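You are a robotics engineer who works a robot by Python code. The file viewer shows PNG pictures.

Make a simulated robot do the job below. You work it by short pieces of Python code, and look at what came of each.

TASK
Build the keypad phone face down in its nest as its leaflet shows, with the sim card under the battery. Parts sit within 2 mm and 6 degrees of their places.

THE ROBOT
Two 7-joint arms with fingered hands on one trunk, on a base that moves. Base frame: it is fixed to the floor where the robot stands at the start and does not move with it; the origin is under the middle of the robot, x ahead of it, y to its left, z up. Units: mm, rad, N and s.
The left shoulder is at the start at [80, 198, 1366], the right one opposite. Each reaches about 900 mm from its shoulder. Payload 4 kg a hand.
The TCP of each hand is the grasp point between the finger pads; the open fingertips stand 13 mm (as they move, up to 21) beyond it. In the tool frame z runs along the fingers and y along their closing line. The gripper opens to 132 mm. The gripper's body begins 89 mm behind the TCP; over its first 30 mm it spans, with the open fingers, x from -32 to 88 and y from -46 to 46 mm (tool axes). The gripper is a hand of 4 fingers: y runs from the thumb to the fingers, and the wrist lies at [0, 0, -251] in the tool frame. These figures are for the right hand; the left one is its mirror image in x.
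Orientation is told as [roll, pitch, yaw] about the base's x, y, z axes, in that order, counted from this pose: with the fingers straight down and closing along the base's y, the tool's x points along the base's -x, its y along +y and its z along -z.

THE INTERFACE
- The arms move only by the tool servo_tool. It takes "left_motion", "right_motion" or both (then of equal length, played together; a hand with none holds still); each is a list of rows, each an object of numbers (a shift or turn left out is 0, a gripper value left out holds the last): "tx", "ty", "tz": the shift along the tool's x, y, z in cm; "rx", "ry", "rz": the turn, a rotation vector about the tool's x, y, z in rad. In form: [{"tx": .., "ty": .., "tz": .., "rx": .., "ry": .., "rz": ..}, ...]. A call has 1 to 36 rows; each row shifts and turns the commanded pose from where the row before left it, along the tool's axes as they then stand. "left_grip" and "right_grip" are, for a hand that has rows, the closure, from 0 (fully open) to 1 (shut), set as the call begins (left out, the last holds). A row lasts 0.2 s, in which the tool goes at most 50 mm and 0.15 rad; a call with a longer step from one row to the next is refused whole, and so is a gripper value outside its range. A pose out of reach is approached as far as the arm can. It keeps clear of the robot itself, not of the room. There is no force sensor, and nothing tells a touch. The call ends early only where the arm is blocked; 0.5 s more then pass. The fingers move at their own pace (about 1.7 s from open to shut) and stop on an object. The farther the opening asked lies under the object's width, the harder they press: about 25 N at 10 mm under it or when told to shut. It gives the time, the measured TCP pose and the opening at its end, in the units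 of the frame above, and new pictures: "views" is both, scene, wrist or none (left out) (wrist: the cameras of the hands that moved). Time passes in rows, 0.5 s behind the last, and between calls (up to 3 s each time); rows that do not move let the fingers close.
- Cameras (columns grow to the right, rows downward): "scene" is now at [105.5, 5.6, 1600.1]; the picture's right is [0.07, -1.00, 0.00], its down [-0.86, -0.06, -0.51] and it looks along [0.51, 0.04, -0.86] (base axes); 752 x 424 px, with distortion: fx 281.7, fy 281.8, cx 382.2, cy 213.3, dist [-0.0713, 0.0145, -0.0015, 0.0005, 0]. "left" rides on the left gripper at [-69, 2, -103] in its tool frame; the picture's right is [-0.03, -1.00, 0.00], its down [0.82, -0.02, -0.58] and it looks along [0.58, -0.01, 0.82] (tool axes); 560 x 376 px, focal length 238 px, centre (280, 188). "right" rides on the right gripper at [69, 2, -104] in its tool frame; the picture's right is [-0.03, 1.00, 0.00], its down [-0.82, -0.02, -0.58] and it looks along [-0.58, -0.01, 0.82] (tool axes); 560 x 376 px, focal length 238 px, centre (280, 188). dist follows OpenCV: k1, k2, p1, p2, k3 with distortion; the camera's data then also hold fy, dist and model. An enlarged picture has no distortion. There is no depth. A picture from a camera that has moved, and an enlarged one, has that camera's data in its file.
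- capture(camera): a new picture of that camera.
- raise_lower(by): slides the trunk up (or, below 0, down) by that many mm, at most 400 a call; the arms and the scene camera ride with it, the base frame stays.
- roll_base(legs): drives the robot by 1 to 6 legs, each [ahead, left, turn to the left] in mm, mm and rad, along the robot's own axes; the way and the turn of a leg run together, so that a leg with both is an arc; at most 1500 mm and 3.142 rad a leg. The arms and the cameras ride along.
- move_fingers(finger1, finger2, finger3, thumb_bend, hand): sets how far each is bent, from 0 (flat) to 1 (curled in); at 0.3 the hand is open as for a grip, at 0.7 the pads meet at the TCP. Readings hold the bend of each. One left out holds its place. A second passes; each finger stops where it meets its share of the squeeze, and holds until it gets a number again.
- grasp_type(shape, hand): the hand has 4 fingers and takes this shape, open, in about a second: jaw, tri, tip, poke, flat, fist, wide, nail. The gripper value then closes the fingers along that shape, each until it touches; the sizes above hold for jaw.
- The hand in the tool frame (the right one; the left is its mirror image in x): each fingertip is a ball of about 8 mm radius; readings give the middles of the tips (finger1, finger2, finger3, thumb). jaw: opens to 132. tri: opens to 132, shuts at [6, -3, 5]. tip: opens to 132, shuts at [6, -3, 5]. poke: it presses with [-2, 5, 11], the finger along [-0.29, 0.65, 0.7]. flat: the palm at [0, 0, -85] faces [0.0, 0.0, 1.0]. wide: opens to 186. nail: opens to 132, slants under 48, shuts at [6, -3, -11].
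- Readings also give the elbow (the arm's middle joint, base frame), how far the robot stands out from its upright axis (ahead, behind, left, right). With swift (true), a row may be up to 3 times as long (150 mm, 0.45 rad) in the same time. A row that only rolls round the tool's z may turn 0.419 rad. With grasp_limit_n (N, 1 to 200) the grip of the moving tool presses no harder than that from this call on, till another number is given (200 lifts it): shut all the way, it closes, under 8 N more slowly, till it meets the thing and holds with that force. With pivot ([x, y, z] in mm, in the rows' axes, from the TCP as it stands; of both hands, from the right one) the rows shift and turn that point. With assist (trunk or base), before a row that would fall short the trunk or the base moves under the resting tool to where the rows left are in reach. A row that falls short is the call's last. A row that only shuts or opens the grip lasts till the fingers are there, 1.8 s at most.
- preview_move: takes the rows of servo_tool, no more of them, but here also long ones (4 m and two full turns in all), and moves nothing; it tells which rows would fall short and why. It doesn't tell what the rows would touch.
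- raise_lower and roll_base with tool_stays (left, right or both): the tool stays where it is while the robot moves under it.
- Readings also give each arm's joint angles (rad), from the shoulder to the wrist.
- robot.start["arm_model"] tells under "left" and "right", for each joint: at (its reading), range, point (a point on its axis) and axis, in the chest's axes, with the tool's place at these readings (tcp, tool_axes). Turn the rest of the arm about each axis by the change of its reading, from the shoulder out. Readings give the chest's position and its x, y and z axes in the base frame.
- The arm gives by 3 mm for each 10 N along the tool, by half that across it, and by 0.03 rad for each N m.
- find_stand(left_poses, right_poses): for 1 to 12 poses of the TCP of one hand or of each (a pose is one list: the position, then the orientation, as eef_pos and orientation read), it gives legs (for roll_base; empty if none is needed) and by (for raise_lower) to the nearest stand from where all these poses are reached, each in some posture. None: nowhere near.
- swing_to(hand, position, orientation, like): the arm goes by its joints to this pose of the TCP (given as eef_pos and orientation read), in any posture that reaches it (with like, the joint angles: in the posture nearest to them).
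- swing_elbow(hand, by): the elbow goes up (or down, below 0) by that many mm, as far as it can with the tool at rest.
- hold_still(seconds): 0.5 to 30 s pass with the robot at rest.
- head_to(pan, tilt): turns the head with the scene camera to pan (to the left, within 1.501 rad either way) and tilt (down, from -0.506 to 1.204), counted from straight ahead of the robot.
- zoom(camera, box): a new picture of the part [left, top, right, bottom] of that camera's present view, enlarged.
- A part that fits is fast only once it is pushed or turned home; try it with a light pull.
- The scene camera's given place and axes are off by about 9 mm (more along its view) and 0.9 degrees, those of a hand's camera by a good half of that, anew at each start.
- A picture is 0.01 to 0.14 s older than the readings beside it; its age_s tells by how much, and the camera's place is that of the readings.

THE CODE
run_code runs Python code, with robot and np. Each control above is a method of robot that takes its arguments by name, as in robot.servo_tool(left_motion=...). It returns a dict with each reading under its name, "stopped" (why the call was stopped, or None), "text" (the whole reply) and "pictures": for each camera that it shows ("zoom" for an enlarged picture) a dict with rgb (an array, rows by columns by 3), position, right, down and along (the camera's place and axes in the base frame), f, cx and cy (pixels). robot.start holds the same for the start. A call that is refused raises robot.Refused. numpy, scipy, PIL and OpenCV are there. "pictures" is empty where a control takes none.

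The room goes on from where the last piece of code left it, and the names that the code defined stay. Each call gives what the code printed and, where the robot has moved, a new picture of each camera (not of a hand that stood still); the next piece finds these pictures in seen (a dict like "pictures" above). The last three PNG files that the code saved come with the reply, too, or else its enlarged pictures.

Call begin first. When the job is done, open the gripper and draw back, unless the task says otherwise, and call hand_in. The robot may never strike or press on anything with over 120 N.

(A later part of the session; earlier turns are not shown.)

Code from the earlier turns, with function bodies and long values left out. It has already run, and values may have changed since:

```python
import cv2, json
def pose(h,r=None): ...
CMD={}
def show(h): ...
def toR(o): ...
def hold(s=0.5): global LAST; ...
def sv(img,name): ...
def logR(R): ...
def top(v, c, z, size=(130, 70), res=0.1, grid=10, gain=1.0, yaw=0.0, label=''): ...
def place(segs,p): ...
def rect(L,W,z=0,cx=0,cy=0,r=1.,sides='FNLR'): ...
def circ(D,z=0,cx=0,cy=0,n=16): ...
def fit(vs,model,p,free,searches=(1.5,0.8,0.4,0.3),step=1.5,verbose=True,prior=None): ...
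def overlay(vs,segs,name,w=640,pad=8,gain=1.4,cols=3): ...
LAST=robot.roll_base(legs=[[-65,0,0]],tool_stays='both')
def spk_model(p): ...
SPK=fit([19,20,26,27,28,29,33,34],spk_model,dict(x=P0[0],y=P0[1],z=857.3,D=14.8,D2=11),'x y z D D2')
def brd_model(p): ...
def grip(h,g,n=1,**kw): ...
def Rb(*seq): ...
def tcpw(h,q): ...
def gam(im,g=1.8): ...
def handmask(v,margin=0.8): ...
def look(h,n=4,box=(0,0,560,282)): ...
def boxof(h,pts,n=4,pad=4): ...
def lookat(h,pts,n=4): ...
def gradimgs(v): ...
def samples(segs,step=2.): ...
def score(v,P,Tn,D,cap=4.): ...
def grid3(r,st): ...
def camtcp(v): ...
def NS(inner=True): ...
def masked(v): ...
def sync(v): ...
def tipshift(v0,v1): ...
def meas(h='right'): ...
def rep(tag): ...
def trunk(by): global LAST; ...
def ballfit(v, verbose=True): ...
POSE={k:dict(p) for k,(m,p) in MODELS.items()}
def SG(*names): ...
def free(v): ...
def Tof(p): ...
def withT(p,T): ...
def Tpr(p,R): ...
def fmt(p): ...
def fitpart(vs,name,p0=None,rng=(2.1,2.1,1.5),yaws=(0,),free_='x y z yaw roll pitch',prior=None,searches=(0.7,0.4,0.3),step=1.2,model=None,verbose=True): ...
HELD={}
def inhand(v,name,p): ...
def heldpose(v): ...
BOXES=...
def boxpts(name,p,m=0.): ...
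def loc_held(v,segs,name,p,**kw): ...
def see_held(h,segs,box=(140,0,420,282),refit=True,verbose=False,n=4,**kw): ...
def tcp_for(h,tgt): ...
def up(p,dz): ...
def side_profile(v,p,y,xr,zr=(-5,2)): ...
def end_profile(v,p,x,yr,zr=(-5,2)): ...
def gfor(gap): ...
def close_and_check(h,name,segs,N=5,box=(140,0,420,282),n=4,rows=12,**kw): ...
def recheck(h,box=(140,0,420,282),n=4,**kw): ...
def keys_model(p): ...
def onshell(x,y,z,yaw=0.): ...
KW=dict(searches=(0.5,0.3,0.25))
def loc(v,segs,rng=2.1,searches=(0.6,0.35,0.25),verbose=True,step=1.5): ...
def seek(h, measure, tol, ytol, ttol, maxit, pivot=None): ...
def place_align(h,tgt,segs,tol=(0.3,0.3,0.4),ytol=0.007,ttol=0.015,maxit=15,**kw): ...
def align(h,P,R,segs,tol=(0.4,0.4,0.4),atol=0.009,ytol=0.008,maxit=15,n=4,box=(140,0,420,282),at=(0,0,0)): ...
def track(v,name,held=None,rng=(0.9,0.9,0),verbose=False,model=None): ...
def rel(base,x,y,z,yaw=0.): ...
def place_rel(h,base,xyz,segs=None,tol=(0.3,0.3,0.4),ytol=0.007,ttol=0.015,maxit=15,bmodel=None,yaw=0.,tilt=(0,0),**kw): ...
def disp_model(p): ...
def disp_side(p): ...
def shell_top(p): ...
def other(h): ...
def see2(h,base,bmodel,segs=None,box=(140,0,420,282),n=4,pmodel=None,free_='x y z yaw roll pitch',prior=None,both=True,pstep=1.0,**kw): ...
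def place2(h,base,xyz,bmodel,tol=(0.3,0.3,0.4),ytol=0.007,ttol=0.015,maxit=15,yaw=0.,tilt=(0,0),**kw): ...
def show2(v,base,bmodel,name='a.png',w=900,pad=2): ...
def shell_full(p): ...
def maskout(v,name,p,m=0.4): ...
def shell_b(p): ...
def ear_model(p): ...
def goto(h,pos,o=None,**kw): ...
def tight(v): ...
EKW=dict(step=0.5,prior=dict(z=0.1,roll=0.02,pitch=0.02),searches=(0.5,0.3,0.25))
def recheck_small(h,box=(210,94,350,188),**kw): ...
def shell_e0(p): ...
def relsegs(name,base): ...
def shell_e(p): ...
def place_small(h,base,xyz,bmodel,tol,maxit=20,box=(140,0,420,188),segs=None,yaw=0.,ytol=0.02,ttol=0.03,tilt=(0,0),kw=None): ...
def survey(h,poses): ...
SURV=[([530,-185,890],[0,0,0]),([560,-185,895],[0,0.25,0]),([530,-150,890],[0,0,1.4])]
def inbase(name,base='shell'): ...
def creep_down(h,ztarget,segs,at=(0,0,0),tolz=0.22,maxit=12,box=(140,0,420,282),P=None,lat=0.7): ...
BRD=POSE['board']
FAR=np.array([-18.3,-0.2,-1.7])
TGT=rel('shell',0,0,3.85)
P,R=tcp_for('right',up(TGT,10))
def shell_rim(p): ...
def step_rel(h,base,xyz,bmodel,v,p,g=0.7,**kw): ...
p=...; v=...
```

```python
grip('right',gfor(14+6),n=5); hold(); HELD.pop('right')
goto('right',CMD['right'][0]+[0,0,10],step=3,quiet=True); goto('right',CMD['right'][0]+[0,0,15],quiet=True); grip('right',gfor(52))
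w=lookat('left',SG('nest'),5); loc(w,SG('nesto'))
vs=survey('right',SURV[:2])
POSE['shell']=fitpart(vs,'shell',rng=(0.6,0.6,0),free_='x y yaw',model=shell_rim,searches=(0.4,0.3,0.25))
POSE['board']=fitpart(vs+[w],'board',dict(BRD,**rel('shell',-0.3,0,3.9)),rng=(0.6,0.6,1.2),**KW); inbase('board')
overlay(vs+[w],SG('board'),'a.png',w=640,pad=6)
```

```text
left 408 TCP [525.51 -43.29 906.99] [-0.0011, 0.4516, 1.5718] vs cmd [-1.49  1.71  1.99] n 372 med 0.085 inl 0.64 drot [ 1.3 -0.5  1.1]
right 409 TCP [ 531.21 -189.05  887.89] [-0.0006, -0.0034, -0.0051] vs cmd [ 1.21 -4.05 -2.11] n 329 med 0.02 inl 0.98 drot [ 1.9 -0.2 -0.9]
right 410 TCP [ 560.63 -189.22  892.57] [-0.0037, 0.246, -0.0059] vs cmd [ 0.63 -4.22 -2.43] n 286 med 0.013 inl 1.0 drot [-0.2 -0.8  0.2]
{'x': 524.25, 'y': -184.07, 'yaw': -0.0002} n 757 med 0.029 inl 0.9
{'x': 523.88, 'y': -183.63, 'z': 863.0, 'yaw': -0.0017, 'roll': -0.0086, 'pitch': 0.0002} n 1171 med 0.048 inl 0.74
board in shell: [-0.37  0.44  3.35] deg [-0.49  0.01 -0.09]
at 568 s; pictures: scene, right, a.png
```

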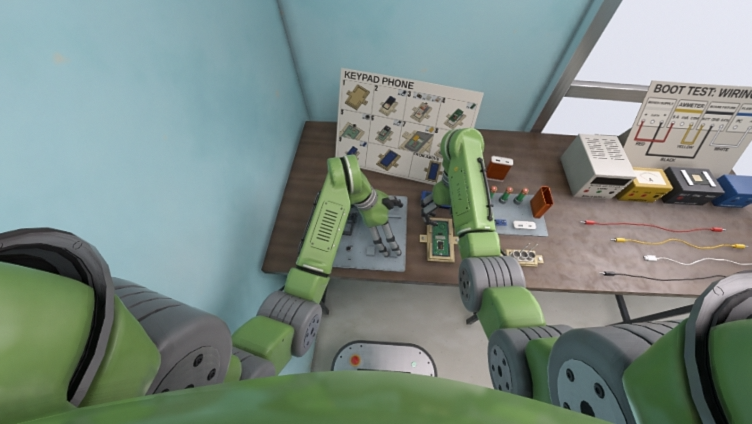

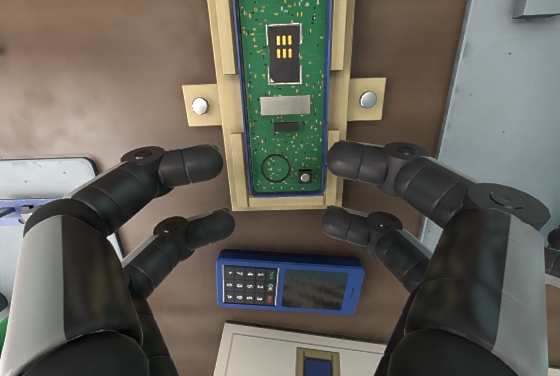

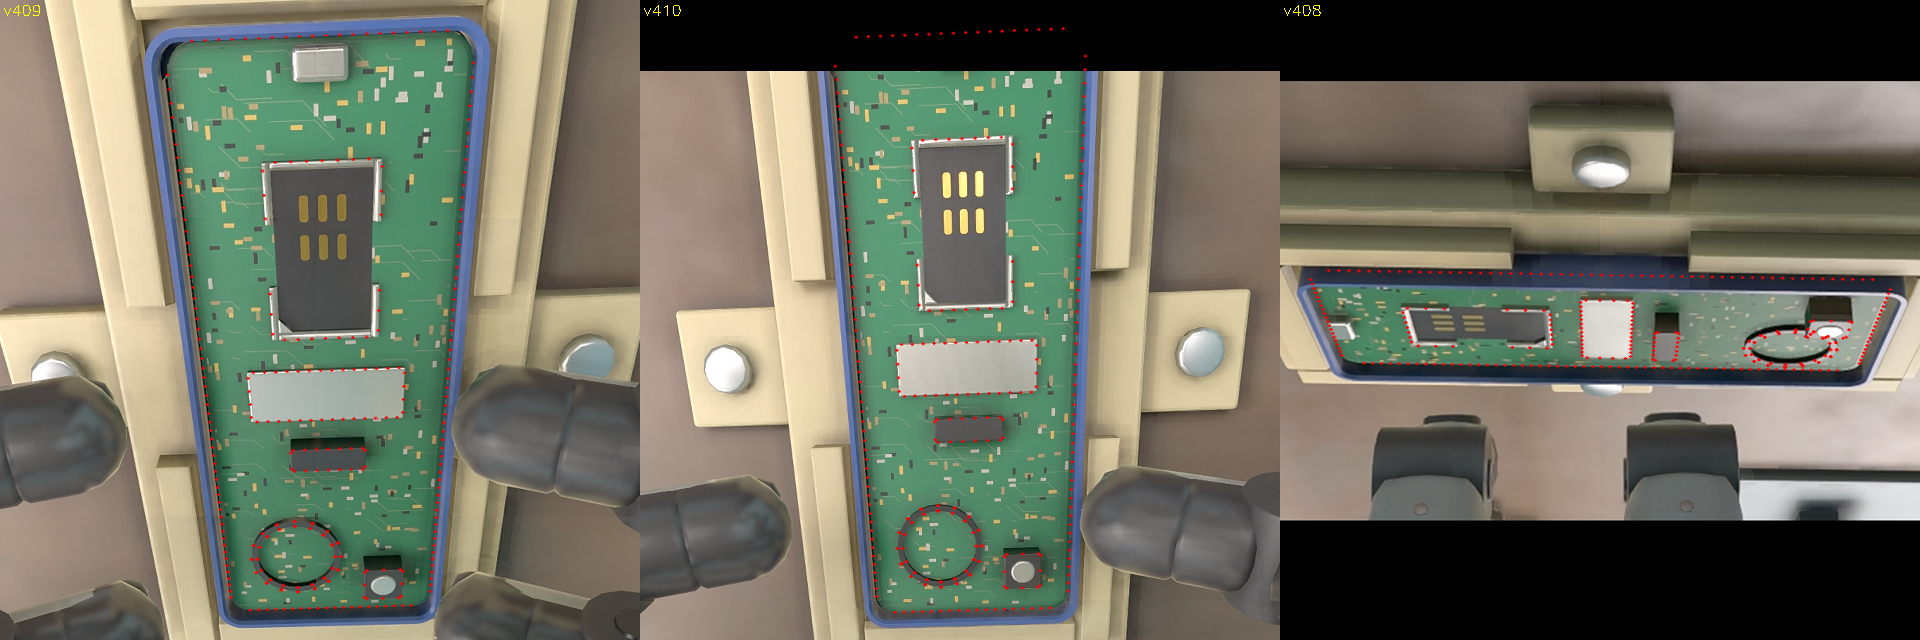

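```python
POSE['board'].update(roll=0,pitch=0,z=POSE['shell']['z']+3.45)
goto('right',[540,-185,910],[0,0,0],quiet=True)
goto('left',[540,60,945],Rb(('z',1.57),('x',-0.2)),quiet=True); goto('left',[560,195,965],Rb(('z',1.57)),quiet=True); print(LAST['stands out'])
grip('right',gfor(15+5.5))
o=[0,0,-0.5]; Pn=np.array([SPK['x'],SPK['y'],SPK['z']-2.0]); P=Pn-toR(o)@FAR
goto('right',[480,0,910],[0,0,-0.2],quiet=True); goto('right',P+[0,0,45],o,quiet=True); goto('right',P+[0,0,22],o,step=8); hold()
segs=SG('spk','sim','bat','mid')
v=look('right',4,(140,0,560,282)); p_,R_=loc(v,segs)
im=top(v,(460,90),860.25,(90,110),0.1,grid=10,gain=1.3)
for sx in (-18.3,18.3):
    for sy in (-1,1):
        for a,b,hw in ((7.5,18.8,4.3),(8,21,6.6)):
            Q=P+(toR(o)@np.array([[sx-hw,sy*a,0],[sx+hw,sy*a,0],[sx+hw,sy*b,0],[sx-hw,sy*b,0]]).T).T
            cv2.polylines(im,[np.stack([(145-Q[:,1])/0.1,(505-Q[:,0])/0.1],-1).astype(np.int32)],True,(255,0,0),1)
sv(im,'a.png')
```

```text
[580.0, 275.0, 332.0, 275.0]
right [460.9  85.9 873.2] [-0.003 -0.001 -0.505] w 12.1 | read-cmd [ 1.9 -2.7 -2.8] [-0.003  0.001 -0.005]
right 411 TCP [461.01  86.21 872.54] [0.0005, -0.0004, -0.5068] vs cmd [ 1.98 -2.37 -3.41] n 373 med 0.033 inl 0.71 drot [ 0.1 -0.1  0.6]
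at 580 s; pictures: scene, right, left, a.png
```

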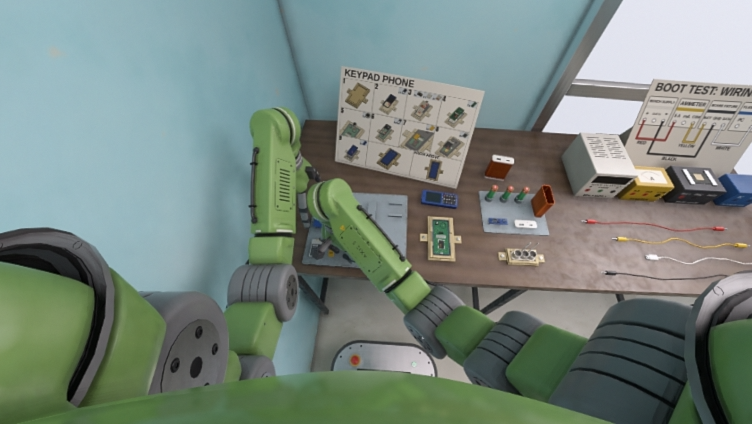

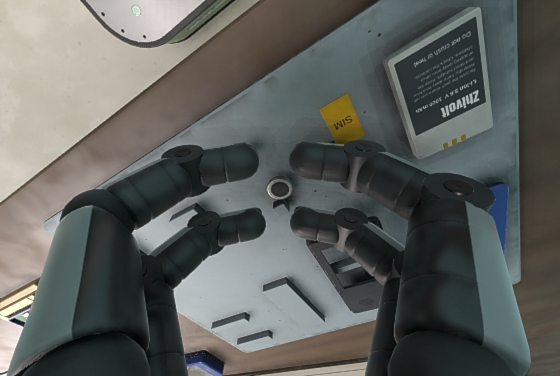

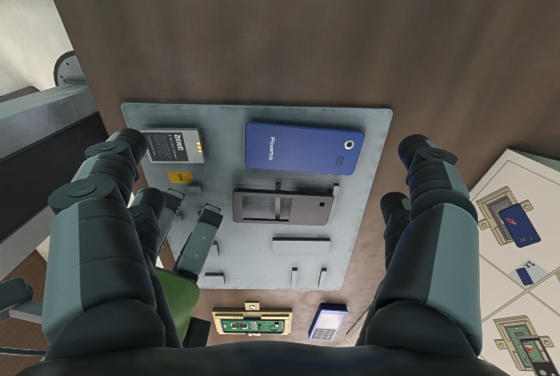

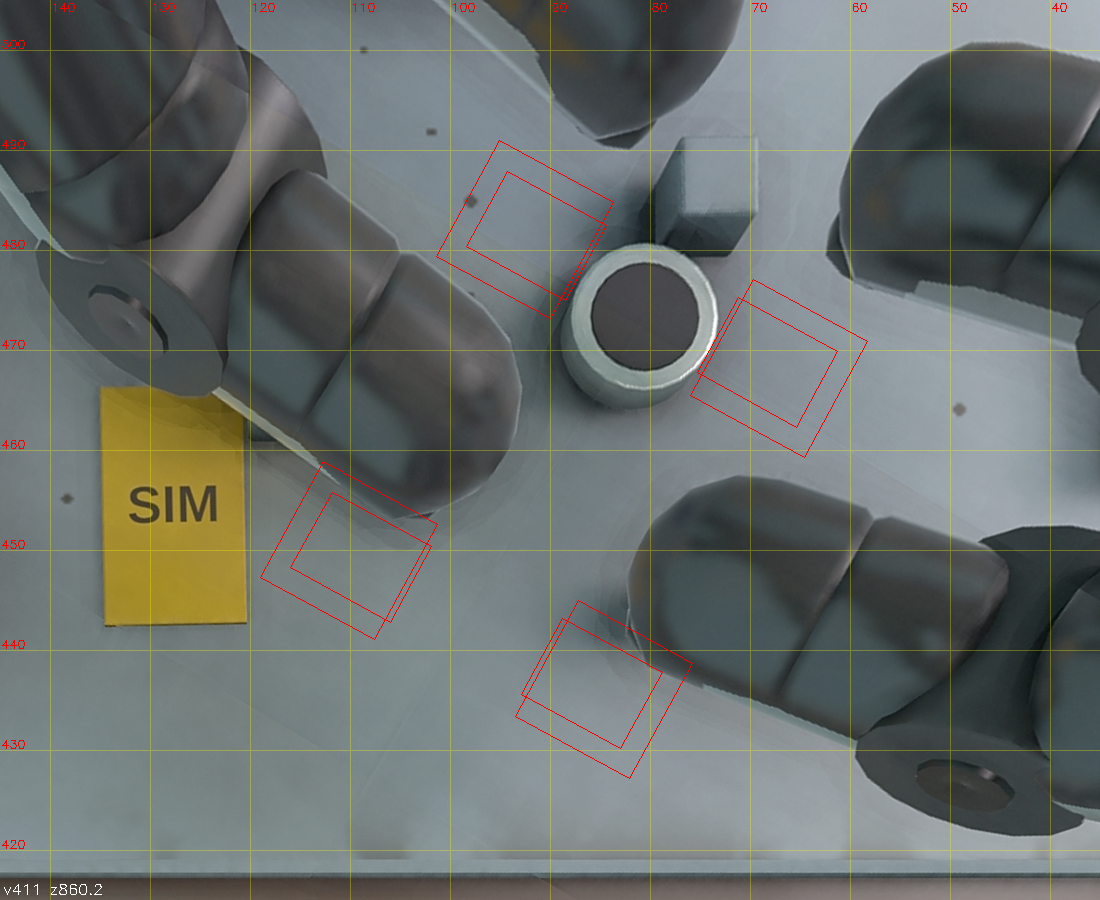

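```python
sync(v)
v=align('right',Pn+[0,0,8],o,segs,tol=(0.7,0.7,0.9),at=FAR,box=(140,0,560,282),atol=0.012,ytol=0.015)
if v['ok']: v=align('right',Pn,o,segs,tol=(0.5,0.5,0.3),at=FAR,box=(140,0,560,282),atol=0.012,ytol=0.015,maxit=20)
if v['ok']:
    vpre=v
    grip('right',1.0,n=10,grasp_limit_n=4); hold(1); show('right'); print(LAST['right_fingertips'])
    v=look('right',4,(140,0,560,282)); loc(v,SG('sim','bat','mid'))
    POSE['spk'].update(yaw=-0.5,roll=0,pitch=0)
    SKW=dict(step=0.6,free_='x y',searches=(0.5,0.3,0.25))
    p=fitpart([tight(v)],'spk',rng=(1.5,1.5,0),**SKW); print(fmt(POSE['spk'])); inhand(v,'spk',p)
    overlay([vpre,v],place(spk_model(p),p),'a.png',w=700,pad=12,gain=1.6)
```

```text
0 err [ -1.92   2.48 -10.59] [-0.2  0.6  6.8] inl 0.71
  1 err [ 0.18  0.14 -0.04] [ 1.5  8.  -1.2] inl 0.66
  0 err [ 0.18  0.14 -8.04] [ 1.5  8.  -1.2] inl 0.66
  1 err [-0.58  0.36 -0.32] [ 2.4 -2.9 -2. ] inl 0.60
  2 err [ 0.39 -0.26 -0.94] [ 2.3 -1.2 -1.6] inl 0.63
  3 err [ 0.34  1.   -1.16] [-5.2 -3.4 -1.5] inl 0.63
  4 err [ 0.39 -0.04 -0.4 ] [-5.  -3.4 -1.4] inl 0.62
  5 err [ 0.42  0.03 -0.4 ] [-5.2 -3.3 -1.4] inl 0.62
  6 err [ 0.51 -0.81  0.67] [-5.5 -4.1 -1.9] inl 0.59
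  7 err [-0.46 -0.54  0.91] [ 3.4 -5.3 -2.4] inl 0.64
  8 err [-0.37 -0.18  0.56] [4.3 4.  7.1] inl 0.60
  9 err [-0.35 -1.12  0.28] [4.2 3.3 6.9] inl 0.59
  10 err [-0.4  -0.99  0.02] [-2.2  1.6 -1.4] inl 0.63
  11 err [ 0.68 -0.67 -0.58] [-4.4  1.7 -1.6] inl 0.63
  12 err [ 0.55  0.53 -0.82] [-2.7  1.5 -1.1] inl 0.59
  13 err [ 0.56  0.54 -0.83] [-2.7  1.5 -1.2] inl 0.58
  14 err [-0.44 -0.1   0.78] [-1.3  0.2 -1.6] inl 0.59
  15 err [-0.36 -0.09  0.82] [-1.6  0.1 -1.7] inl 0.60
  16 err [-0.45  1.07  0.58] [-0.8  0.1 -1.3] inl 0.60
  17 err [-0.36  0.24  0.26] [-1.1  0.1 -1.6] inl 0.58
right [459.1  87.3 854.2] [ 0.    -0.001 -0.499] w 2.3 | read-cmd [-0.3 -1.   0.9] [ 0.002 -0.007  0.006]
[[18.2, 5.9, -12.2], [-18.3, 12.8, -10.0], [-18.8, -12.1, -10.6], [17.8, -7.2, -11.2]]
right 432 TCP [459.45  88.32 853.96] [-0.0, -0.0008, -0.4985] vs cmd [0.02 0.03 0.63] n 234 med 0.04 inl 0.68 drot [ 0.2 -0.3  0.4]
{'x': 475.1, 'y': 79.68} n 81 med 0.05 inl 0.59
xyz 474.99 79.63 857.66 rpy 0.0000 0.0000 -0.5000
  in hand [-17.88  -0.11  -3.68] [ 0.   0.8 -1.5]
at 601 s; pictures: scene, right, a.png
```

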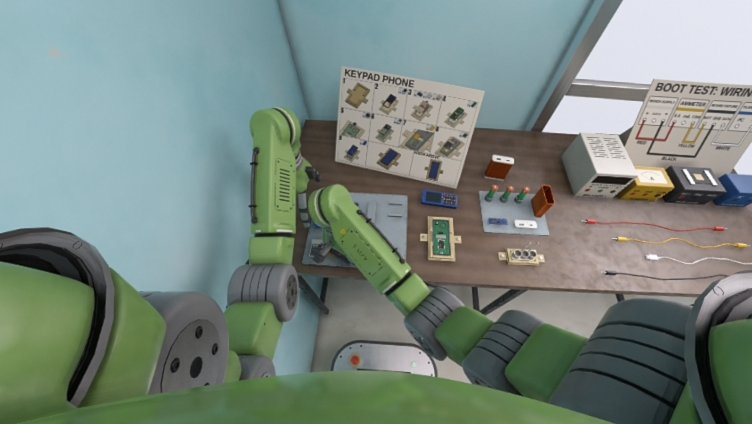

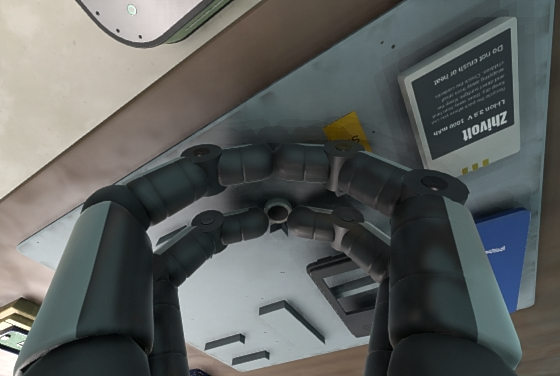

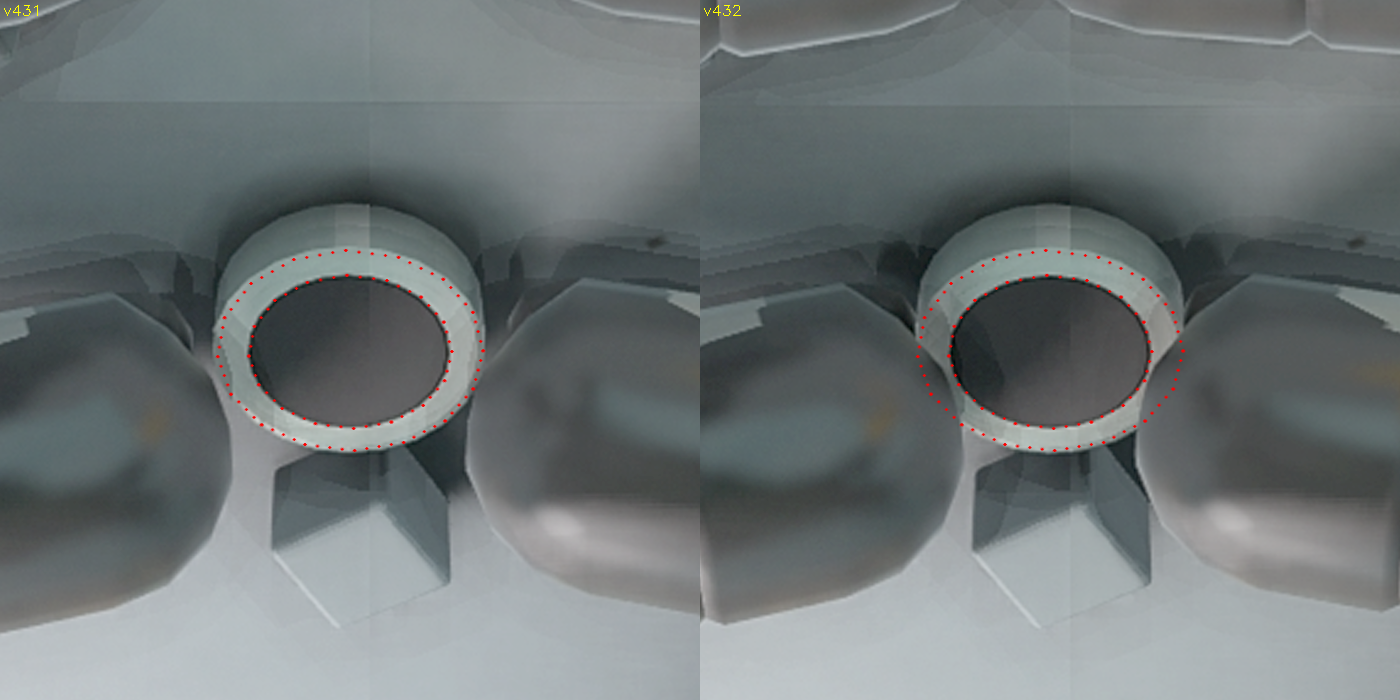

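```python
goto('right',CMD['right'][0]+[0,0,6],step=1.5,quiet=True); hold(); v,p=recheck_small('right',box=(210,141,350,235),**SKW)
goto('right',CMD['right'][0]+[0,0,40],step=5,quiet=True); hold(); v,p=recheck_small('right',box=(210,141,350,235),**SKW)
SPX=(BRD['xr'],BRD['yr'],0.2+4.35)
TGT=rel('board',*SPX,np.pi/2)
P,R=tcp_for('right',up(TGT,35)); goto('right',P,R,step=8,astep=0.06); hold(); v,p=recheck_small('right',box=(210,141,350,235),**SKW)
goto('left',[560,60,945],Rb(('z',1.57),('x',-0.2)),quiet=True); goto('left',[565,-55,905],Rb(('z',1.57),('x',-0.45)),quiet=True)
P,R=tcp_for('right',up(TGT,10)); goto('right',P,R,step=5); hold()
v=look('right',4,(140,0,420,282)); loc_held(v,SG('nesto'),'spk',heldpose(v)); w=lookat('left',SG('nesto'),5); loc(w,SG('nesto'))
p=fitpart([tight(v)],'spk',heldpose(v),rng=(0.6,0.6,0),**SKW); p2=fit([v,tight(w)],spk_model,p,'x y z',searches=(0.6,0.4,0.3),step=0.6); print(fmt(p),'|',fmt(p2),'|',fmt(TGT))
overlay([v,w],np.concatenate([place(spk_model(p2),p2),place(circ(BRD['Do'],BRD['hr'],BRD['xr'],BRD['yr']),POSE['board'])]),'a.png',w=900,pad=12)
```

```text
{'x': 476.11, 'y': 79.23} n 81 med 0.05 inl 0.69
  in hand [-17.75  -0.21  -3.69] [ 0.   0.8 -1.5]
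{'x': 475.45, 'y': 79.18} n 73 med 0.074 inl 0.78
  in hand [-17.72  -0.23  -3.69] [ 0.   0.8 -1.5]
right [ 562.  -210.   898.3] [-0.001 -0.004  1.572] w 2.2 | read-cmd [ 0.3 -1.6 -0.7] [ 0.003 -0.001  0.001]
{'x': 562.37, 'y': -191.26} n 72 med 0.072 inl 0.72
  in hand [-17.75  -0.26  -3.68] [ 0.   0.8 -1.5]
right [ 563.  -208.8  877.3] [-0.001 -0.002  1.571] w 2.2 | read-cmd [ 1.3 -0.3  3.3] [ 0.001 -0.001  0.   ]
right 436 TCP [ 562.92 -206.57  877.37] [-0.0006, -0.0031, 1.5709] vs cmd [1.21 1.88 3.42] n 117 med 0.011 inl 0.76 drot [-0.6 -0.1  0.3]
left 437 TCP [562.95 -54.21 904.85] [0.0021, 0.452, 1.5723] vs cmd [-2.05  0.79 -0.15] n 356 med 0.043 inl 0.68 drot [-0.1 -0.6 -0.1]
{'x': 563.2, 'y': -188.77} n 71 med 0.086 inl 0.62
{'x': 563.22, 'y': -188.44, 'z': 880.73} n 110 med 0.066 inl 0.65
xyz 563.20 -188.77 881.11 rpy -0.0005 -0.0023 1.5693 | xyz 563.22 -188.44 880.73 rpy -0.0005 -0.0023 1.5693 | xyz 561.98 -190.70 867.65 rpy 0.0000 0.0000 1.5691
at 620 s; pictures: scene, right, left, a.png
```

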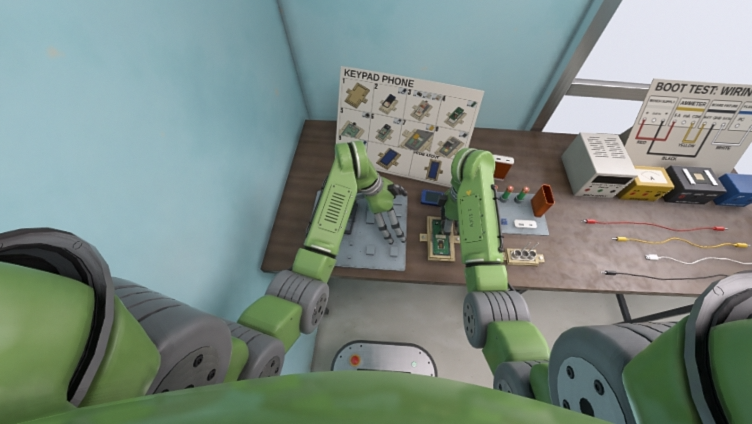

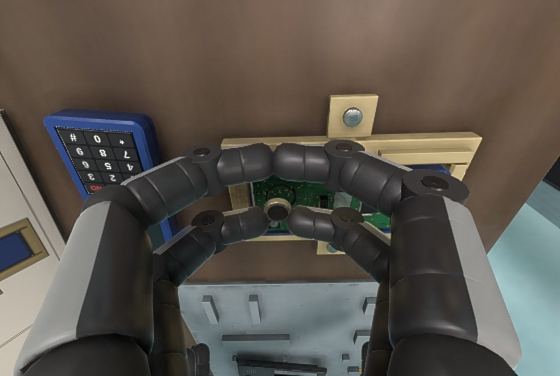

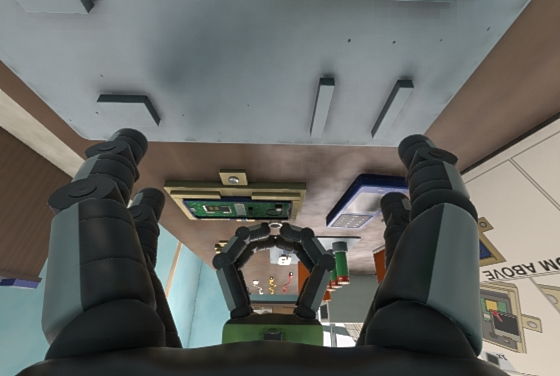

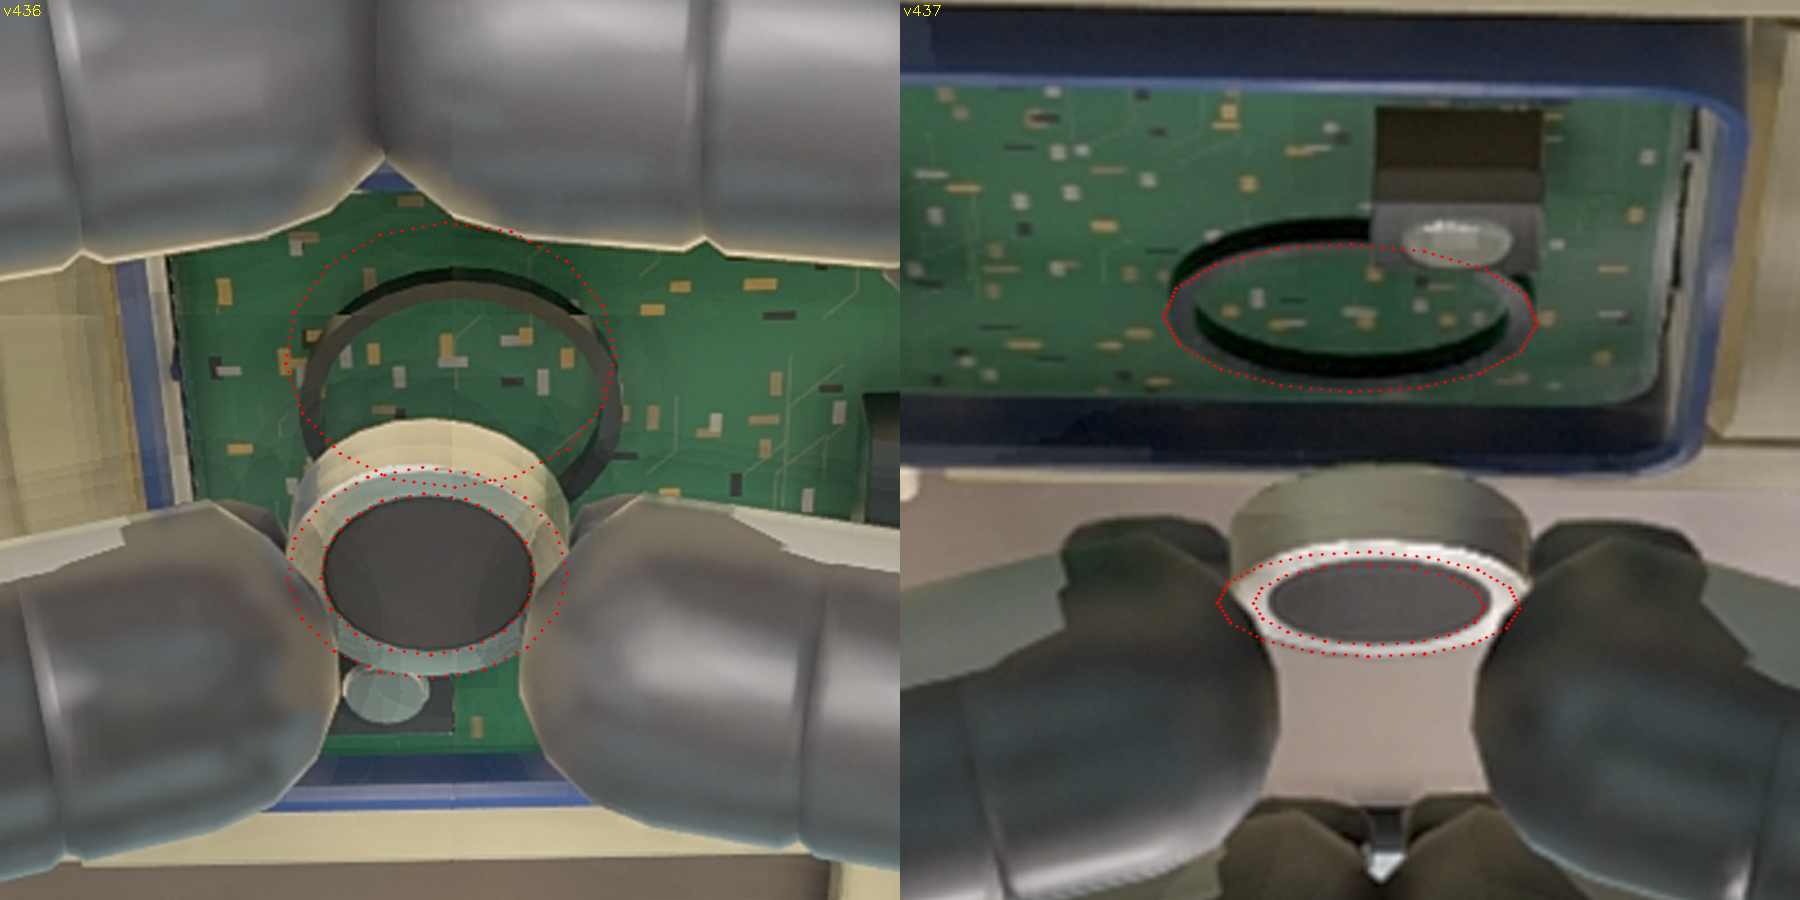

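```python
import inspect
for k in POSE: print(k,{a:(round(float(b),3) if not isinstance(b,str) else b) for a,b in POSE[k].items()})
print(SKW,EKW,KW); print(BOXES); print(CMD['right'][0],pose('right')[0])
def PH(): return np.concatenate([place(brd_model(POSE['board']),POSE['board']),place(shell_rim(POSE['shell']),POSE['shell']),SG('nesto')])
v=look('right',4,(140,0,420,282)); print(camtcp(v)[0])
loc_held(v,PH(),'spk',heldpose(v),rng=5.1)
overlay([v],np.concatenate([PH(),place(spk_model(POSE['spk']),heldpose(v))]),'a.png',w=1400,pad=0)
sv(gam(v['img'],1.3),'b.png')
```

```text
shell {'x': 524.249, 'y': -184.073, 'z': 859.65, 'yaw': -0.0, 'L': 112.256, 'W': 48.152, 'h': 6.779, 'Lw': 42.044, 'Ww': 32.989, 'xw': 19.538, 'Lk': 42.023, 'Wk': 38.115, 'xk': -30.09, 'roll': 0.0, 'pitch': 0.0, 'L2': 110.22, 'W2': 46.082, 'Lr': 49.621, 'Wr': 39.482, 'hr': 2.871, 'xr': 19.542, 'ye': 8.698}
keys {'x': 493.975, 'y': -184.184, 'z': 861.338, 'yaw': -0.004, 'L': 47.146, 'W': 43.596, 'roll': -0.003, 'pitch': -0.003, 'D': 3.982, 'xb': 0.007, 'px': 8.023, 'py': 12.003, 'th': 1.521, 'bot': ''}
disp {'x': 543.771, 'y': -184.179, 'z': 862.289, 'yaw': -0.014, 'L': 46.05, 'W': 36.07, 'Lf': 13.0, 'Wf': 23.971, 'xf': -16.477, 'roll': -0.006, 'pitch': 0.003, 'bot': ''}
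ear {'x': 573.458, 'y': -184.241, 'z': 861.641, 'yaw': 0.0, 'L': 8.643, 'W': 13.595, 'Lc': 5.124, 'Wc': 2.531, 'yc': 4.009, 'hc': 0.263, 'roll': 0.003, 'pitch': -0.002}
board {'x': 523.876, 'y': -183.631, 'z': 863.1, 'yaw': -0.002, 'L': 107.991, 'W': 43.921, 'roll': 0.0, 'pitch': 0.0, 'Ls': 9.861, 'Ws': 27.872, 'hs': 1.367, 'xs': 1.017, 'Do': 18.589, 'Di': 16.111, 'hr': 1.682, 'xr': 38.113, 'yr': -7.007, 'Lh': 28.25, 'Wh': 18.172, 'hh': 1.408, 'xh': -24.009, 'Lc': 7.827, 'hc': 5.25, 'xc': 43.056, 'yc': 10.971, 'Lb': 4.549, 'Wb': 13.774, 'hb': 4.601, 'xb': 12.648}
spk {'x': 474.989, 'y': 79.631, 'z': 857.658, 'D': 14.486, 'D2': 11.079, 'yaw': -0.5, 'roll': 0.0, 'pitch': 0.0}
mid {'x': 569.07, 'y': 95.459, 'z': 868.183, 'yaw': -0.08, 'pitch': 0.05, 'roll': -0.003, 'Lw': 54.103, 'Ww': 35.066, 'xw': -17.642, 'Lc': 5.862, 'xc': 43.513, 'yc': 11.012, 'L': 108.673, 'W': 43.733, 'L2': 111.397, 'W2': 48.079, 'h2': -2.447}
sim {'x': 457.275, 'y': 128.013, 'z': 854.068, 'yaw': 0.019, 'L': 24.969, 'W': 14.995}
bat {'x': 463.442, 'y': 169.512, 'z': 866.596, 'yaw': 0.02, 'L': 52.703, 'W': 33.935, 'Ll': 35.889, 'Wl': 30.012, 'xl': -6.169, 'roll': -0.001, 'pitch': 0.003}
cov {'x': 586.989, 'y': 166.917, 'z': 864.201, 'yaw': -0.067, 'L': 109.46, 'W': 45.356, 'L2': 112.221, 'W2': 48.116, 'h2': -1.504, 'D': 8.76, 'hc': -0.036, 'xc': 43.063, 'yc': 11.015, 'roll': 0.001, 'pitch': 0.0}
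{'step': 0.6, 'free_': 'x y', 'searches': (0.5, 0.3, 0.25)} {'step': 0.5, 'prior': {'z': 0.1, 'roll': 0.02, 'pitch': 0.02}, 'searches': (0.5, 0.3, 0.25)} {'searches': (0.5, 0.3, 0.25)}
{'shell': (112, 48, -1.3, 6.8), 'keys': (47.2, 43.6, -2.9, 1), 'disp': (46, 36, -2.8, 0), 'ear': (9, 14, -2.6, 0.3), 'board': (108, 44, -1, 1), 'spk': (15, 15, -4.3, 0), 'mid': (112, 48, -9, 0), 'sim': (25, 15, -0.8, 0), 'bat': (53, 34, -6.3, 0), 'cov': (112, 48, -4, 0)}
[ 561.716 -208.452  873.952] [ 563.5 -207.5  875.6]
[ 563.082 -207.811  875.771]
right 438 TCP [ 563.44 -209.05  875.55] [-0.0007, -0.0023, 1.5707] vs cmd [ 1.73 -0.59  1.6 ] n 180 med 0.031 inl 0.83 drot [ 0.2 -0.3  0.3]
at 620 s; pictures: a.png, b.png
```

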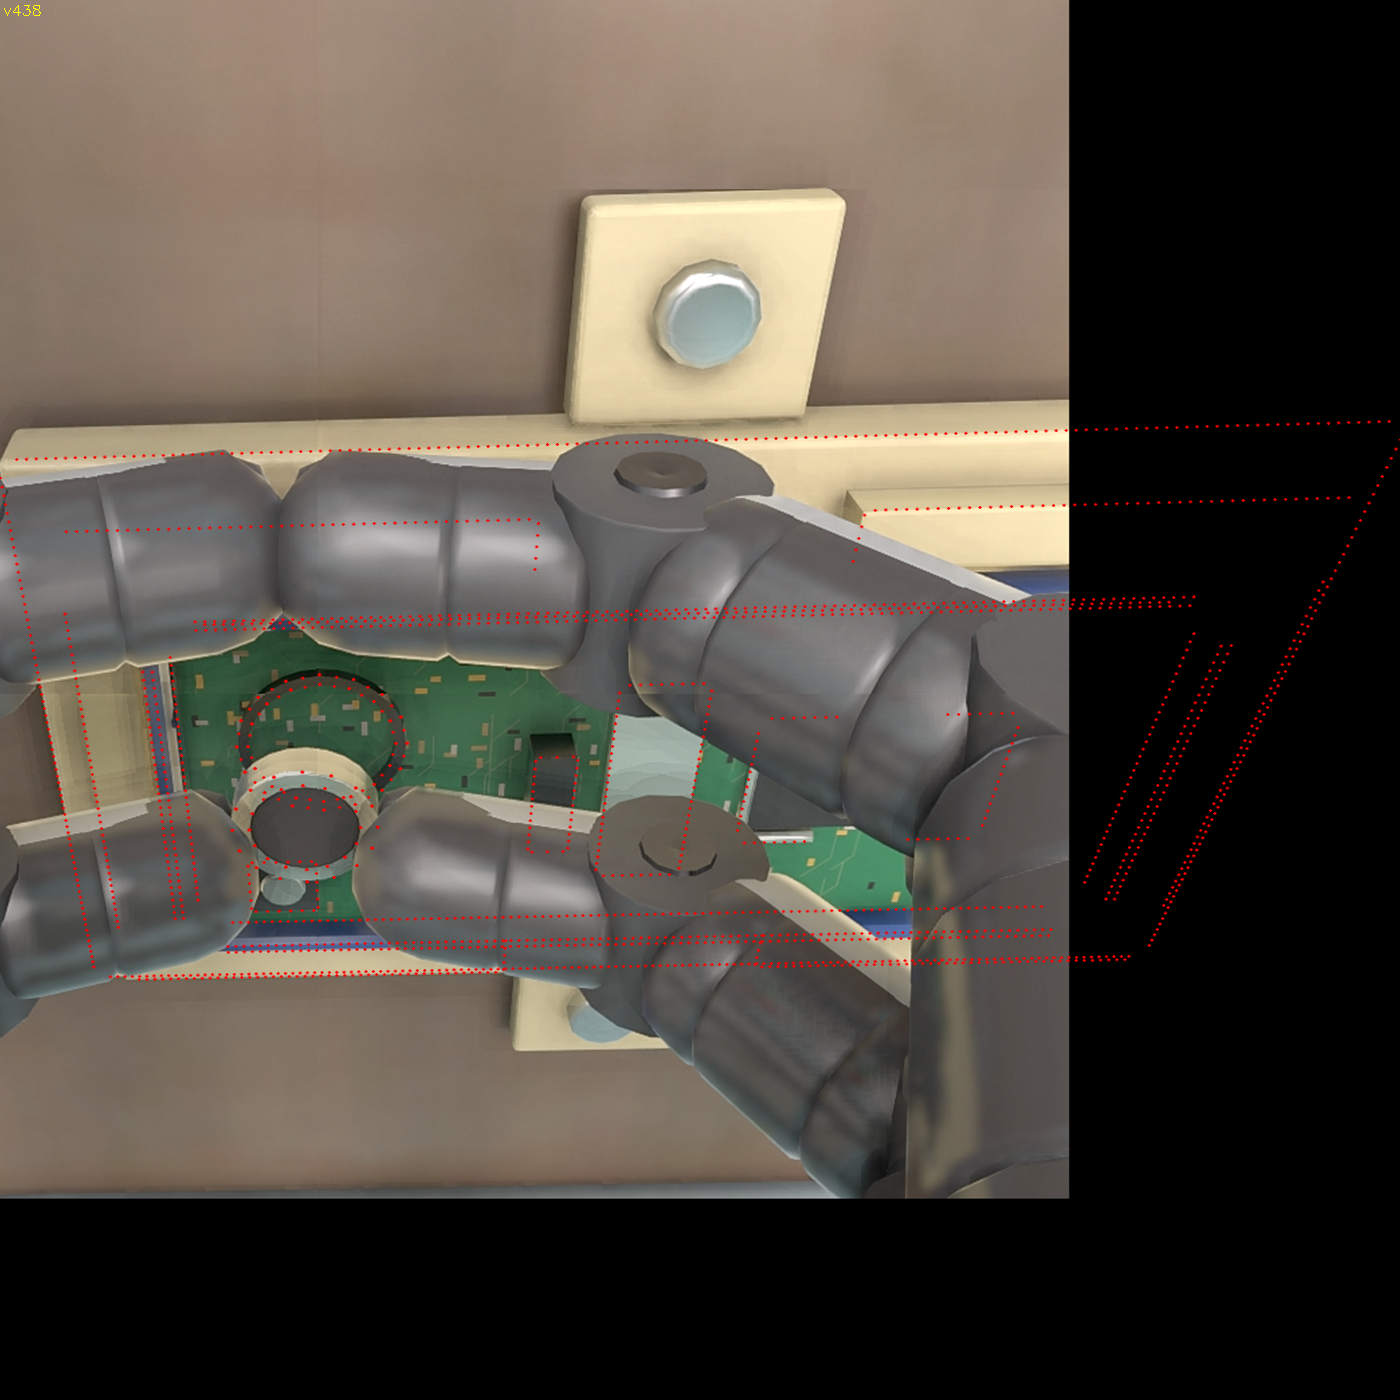

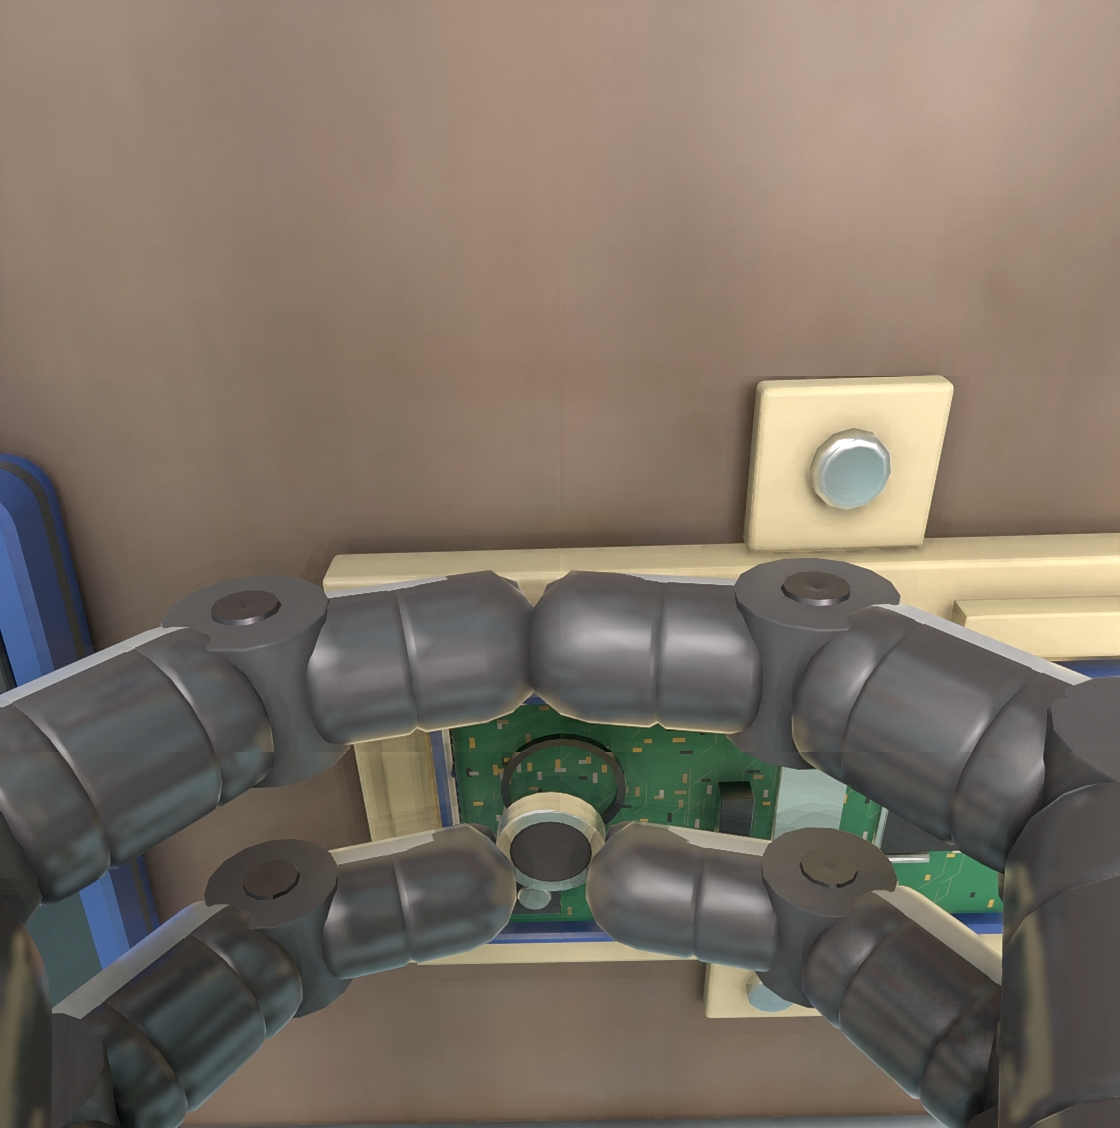

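```python
def see_spk(show_=False):
    v=look('right',4,(140,94,420,282)); loc_held(v,PH(),'spk',heldpose(v),rng=3.0,verbose=show_); p=heldpose(v)
    w=lookat('left',SG('nesto'),5); loc_held(w,PH(),'spk',p,verbose=show_)
    tight(v); tight(w)
    p1=fitpart([v],'spk',p,rng=(0.6,0.6,0),verbose=show_,**SKW)
    p2=fitpart([w],'spk',p1,rng=(1.2,1.2,0),verbose=show_,**SKW)
    p3=fit([v,w],spk_model,p1,'x y z',searches=(0.6,0.4,0.3),step=0.6,verbose=show_)
    v['w']=w; v['part']=p3; free(v); free(w)
    return v,p1,p2,p3
v,p1,p2,p3=see_spk(True); print(fmt(p1),fmt(p2),fmt(p3)); print(rel('board',*SPX))
ring=lambda: place(circ(POSE['board']['Do'],POSE['board']['hr'],POSE['board']['xr'],POSE['board']['yr'])+circ(POSE['board']['Di'],POSE['board']['hr'],POSE['board']['xr'],POSE['board']['yr']),POSE['board'])
overlay([v,v['w']],np.concatenate([ring(),place(spk_model(p3),p3)]),'a.png',w=800,pad=5)
```

```text
right 439 TCP [ 563.44 -209.04  875.55] [-0.0007, -0.0022, 1.5706] vs cmd [ 1.72 -0.59  1.59] n 180 med 0.032 inl 0.84 drot [ 0.2 -0.3  0.4]
left 440 TCP [562.89 -54.4  905.  ] [0.0012, 0.451, 1.5719] vs cmd [-2.11  0.6  -0.  ] n 927 med 0.081 inl 0.64 drot [ 0.9 -0.3  0.7]
{'x': 563.72, 'y': -191.24} n 71 med 0.086 inl 0.62
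{'x': 564.02, 'y': -190.89} n 45 med 0.057 inl 0.62
{'x': 563.73, 'y': -191.14, 'z': 879.16} n 111 med 0.072 inl 0.64
xyz 563.72 -191.24 879.27 rpy -0.0007 -0.0015 1.5691 xyz 564.02 -190.89 879.27 rpy -0.0007 -0.0015 1.5691 xyz 563.73 -191.14 879.16 rpy -0.0007 -0.0015 1.5691
{'x': np.float64(561.975794926628), 'y': np.float64(-190.7036809835269), 'z': np.float64(867.6503148558959), 'yaw': -0.0017363372097423937, 'roll': 0, 'pitch': 0}
at 620 s; pictures: a.png
```

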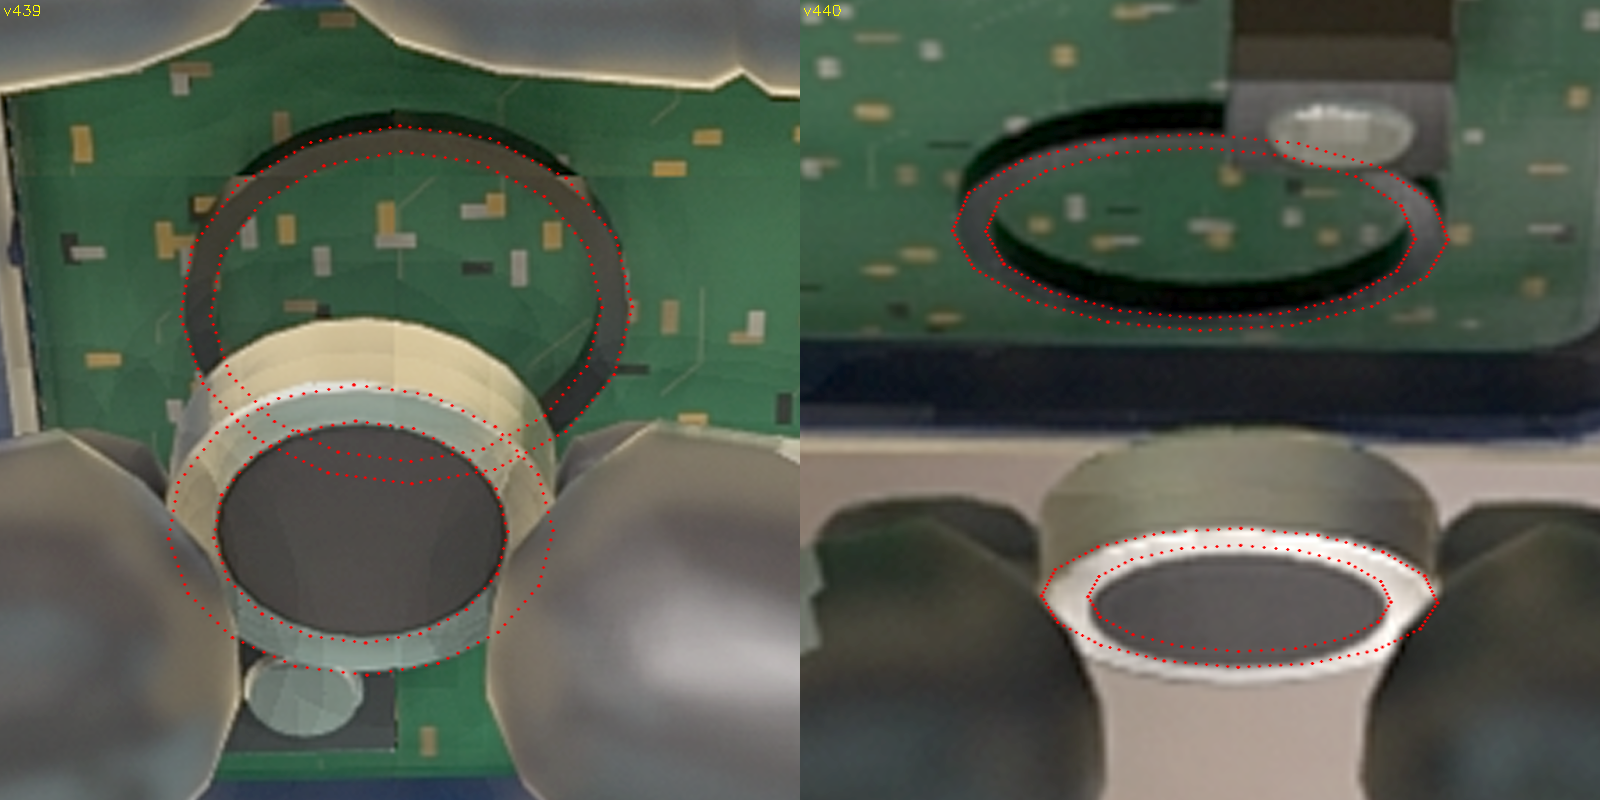

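```python
disc=lambda p: circ(p['D2'],n=24) 
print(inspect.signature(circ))
def see_spk(show_=False):
    v=look('right',4,(140,94,420,282)); loc_held(v,PH(),'spk',heldpose(v),rng=3.0,verbose=show_); p=heldpose(v)
    w=lookat('left',SG('nesto'),5); loc_held(w,PH(),'spk',p,verbose=show_)
    tight(v); tight(w)
    p1=fitpart([v],'spk',p,rng=(0.6,0.6,0),verbose=show_,model=disc,**SKW)
    p2=fitpart([w],'spk',p1,rng=(0.9,1.8,0),verbose=show_,model=disc,**SKW)
    # meet of both rays
    def ray(u,p): d=np.array([p['x'],p['y'],p['z']])-u['t']; return u['t'],d/np.linalg.norm(d)
    A=0;b=0
    for o,d in (ray(v,p1),ray(w,p2)): M=np.eye(3)-np.outer(d,d); A=A+M; b=b+M@o
    X=np.linalg.solve(A,b); p3=dict(p1,x=X[0],y=X[1],z=X[2])
    v['w']=w; v['part']=p3; free(v); free(w)
    t=rel('board',*SPX); print('R',np.round([p1[k]-t[k] for k in 'xyz'],2),'L',np.round([p2[k]-t[k] for k in 'xyz'],2),'both',np.round([p3[k]-t[k] for k in 'xyz'],2),'inl',round(v['inl'],2),round(w['inl'],2))
    return v,p1,p2,p3
goto('right',CMD['right'][0]+[-1.7,0.3,-7],step=2,quiet=True,settle=3)
v,p1,p2,p3=see_spk(True)
overlay([v,v['w']],np.concatenate([ring(),place(disc(p3),p3)]),'a.png',w=800,pad=5)
```

```text
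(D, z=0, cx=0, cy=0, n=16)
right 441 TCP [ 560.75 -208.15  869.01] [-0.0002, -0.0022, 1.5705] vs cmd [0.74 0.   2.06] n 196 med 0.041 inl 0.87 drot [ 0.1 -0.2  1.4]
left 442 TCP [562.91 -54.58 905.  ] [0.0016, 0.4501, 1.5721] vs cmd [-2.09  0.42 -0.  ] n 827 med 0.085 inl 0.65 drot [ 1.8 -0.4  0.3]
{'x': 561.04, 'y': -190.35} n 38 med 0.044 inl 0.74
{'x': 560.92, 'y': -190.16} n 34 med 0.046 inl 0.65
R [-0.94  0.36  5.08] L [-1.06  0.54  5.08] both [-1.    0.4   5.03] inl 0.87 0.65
at 622 s; pictures: scene, right, a.png
```

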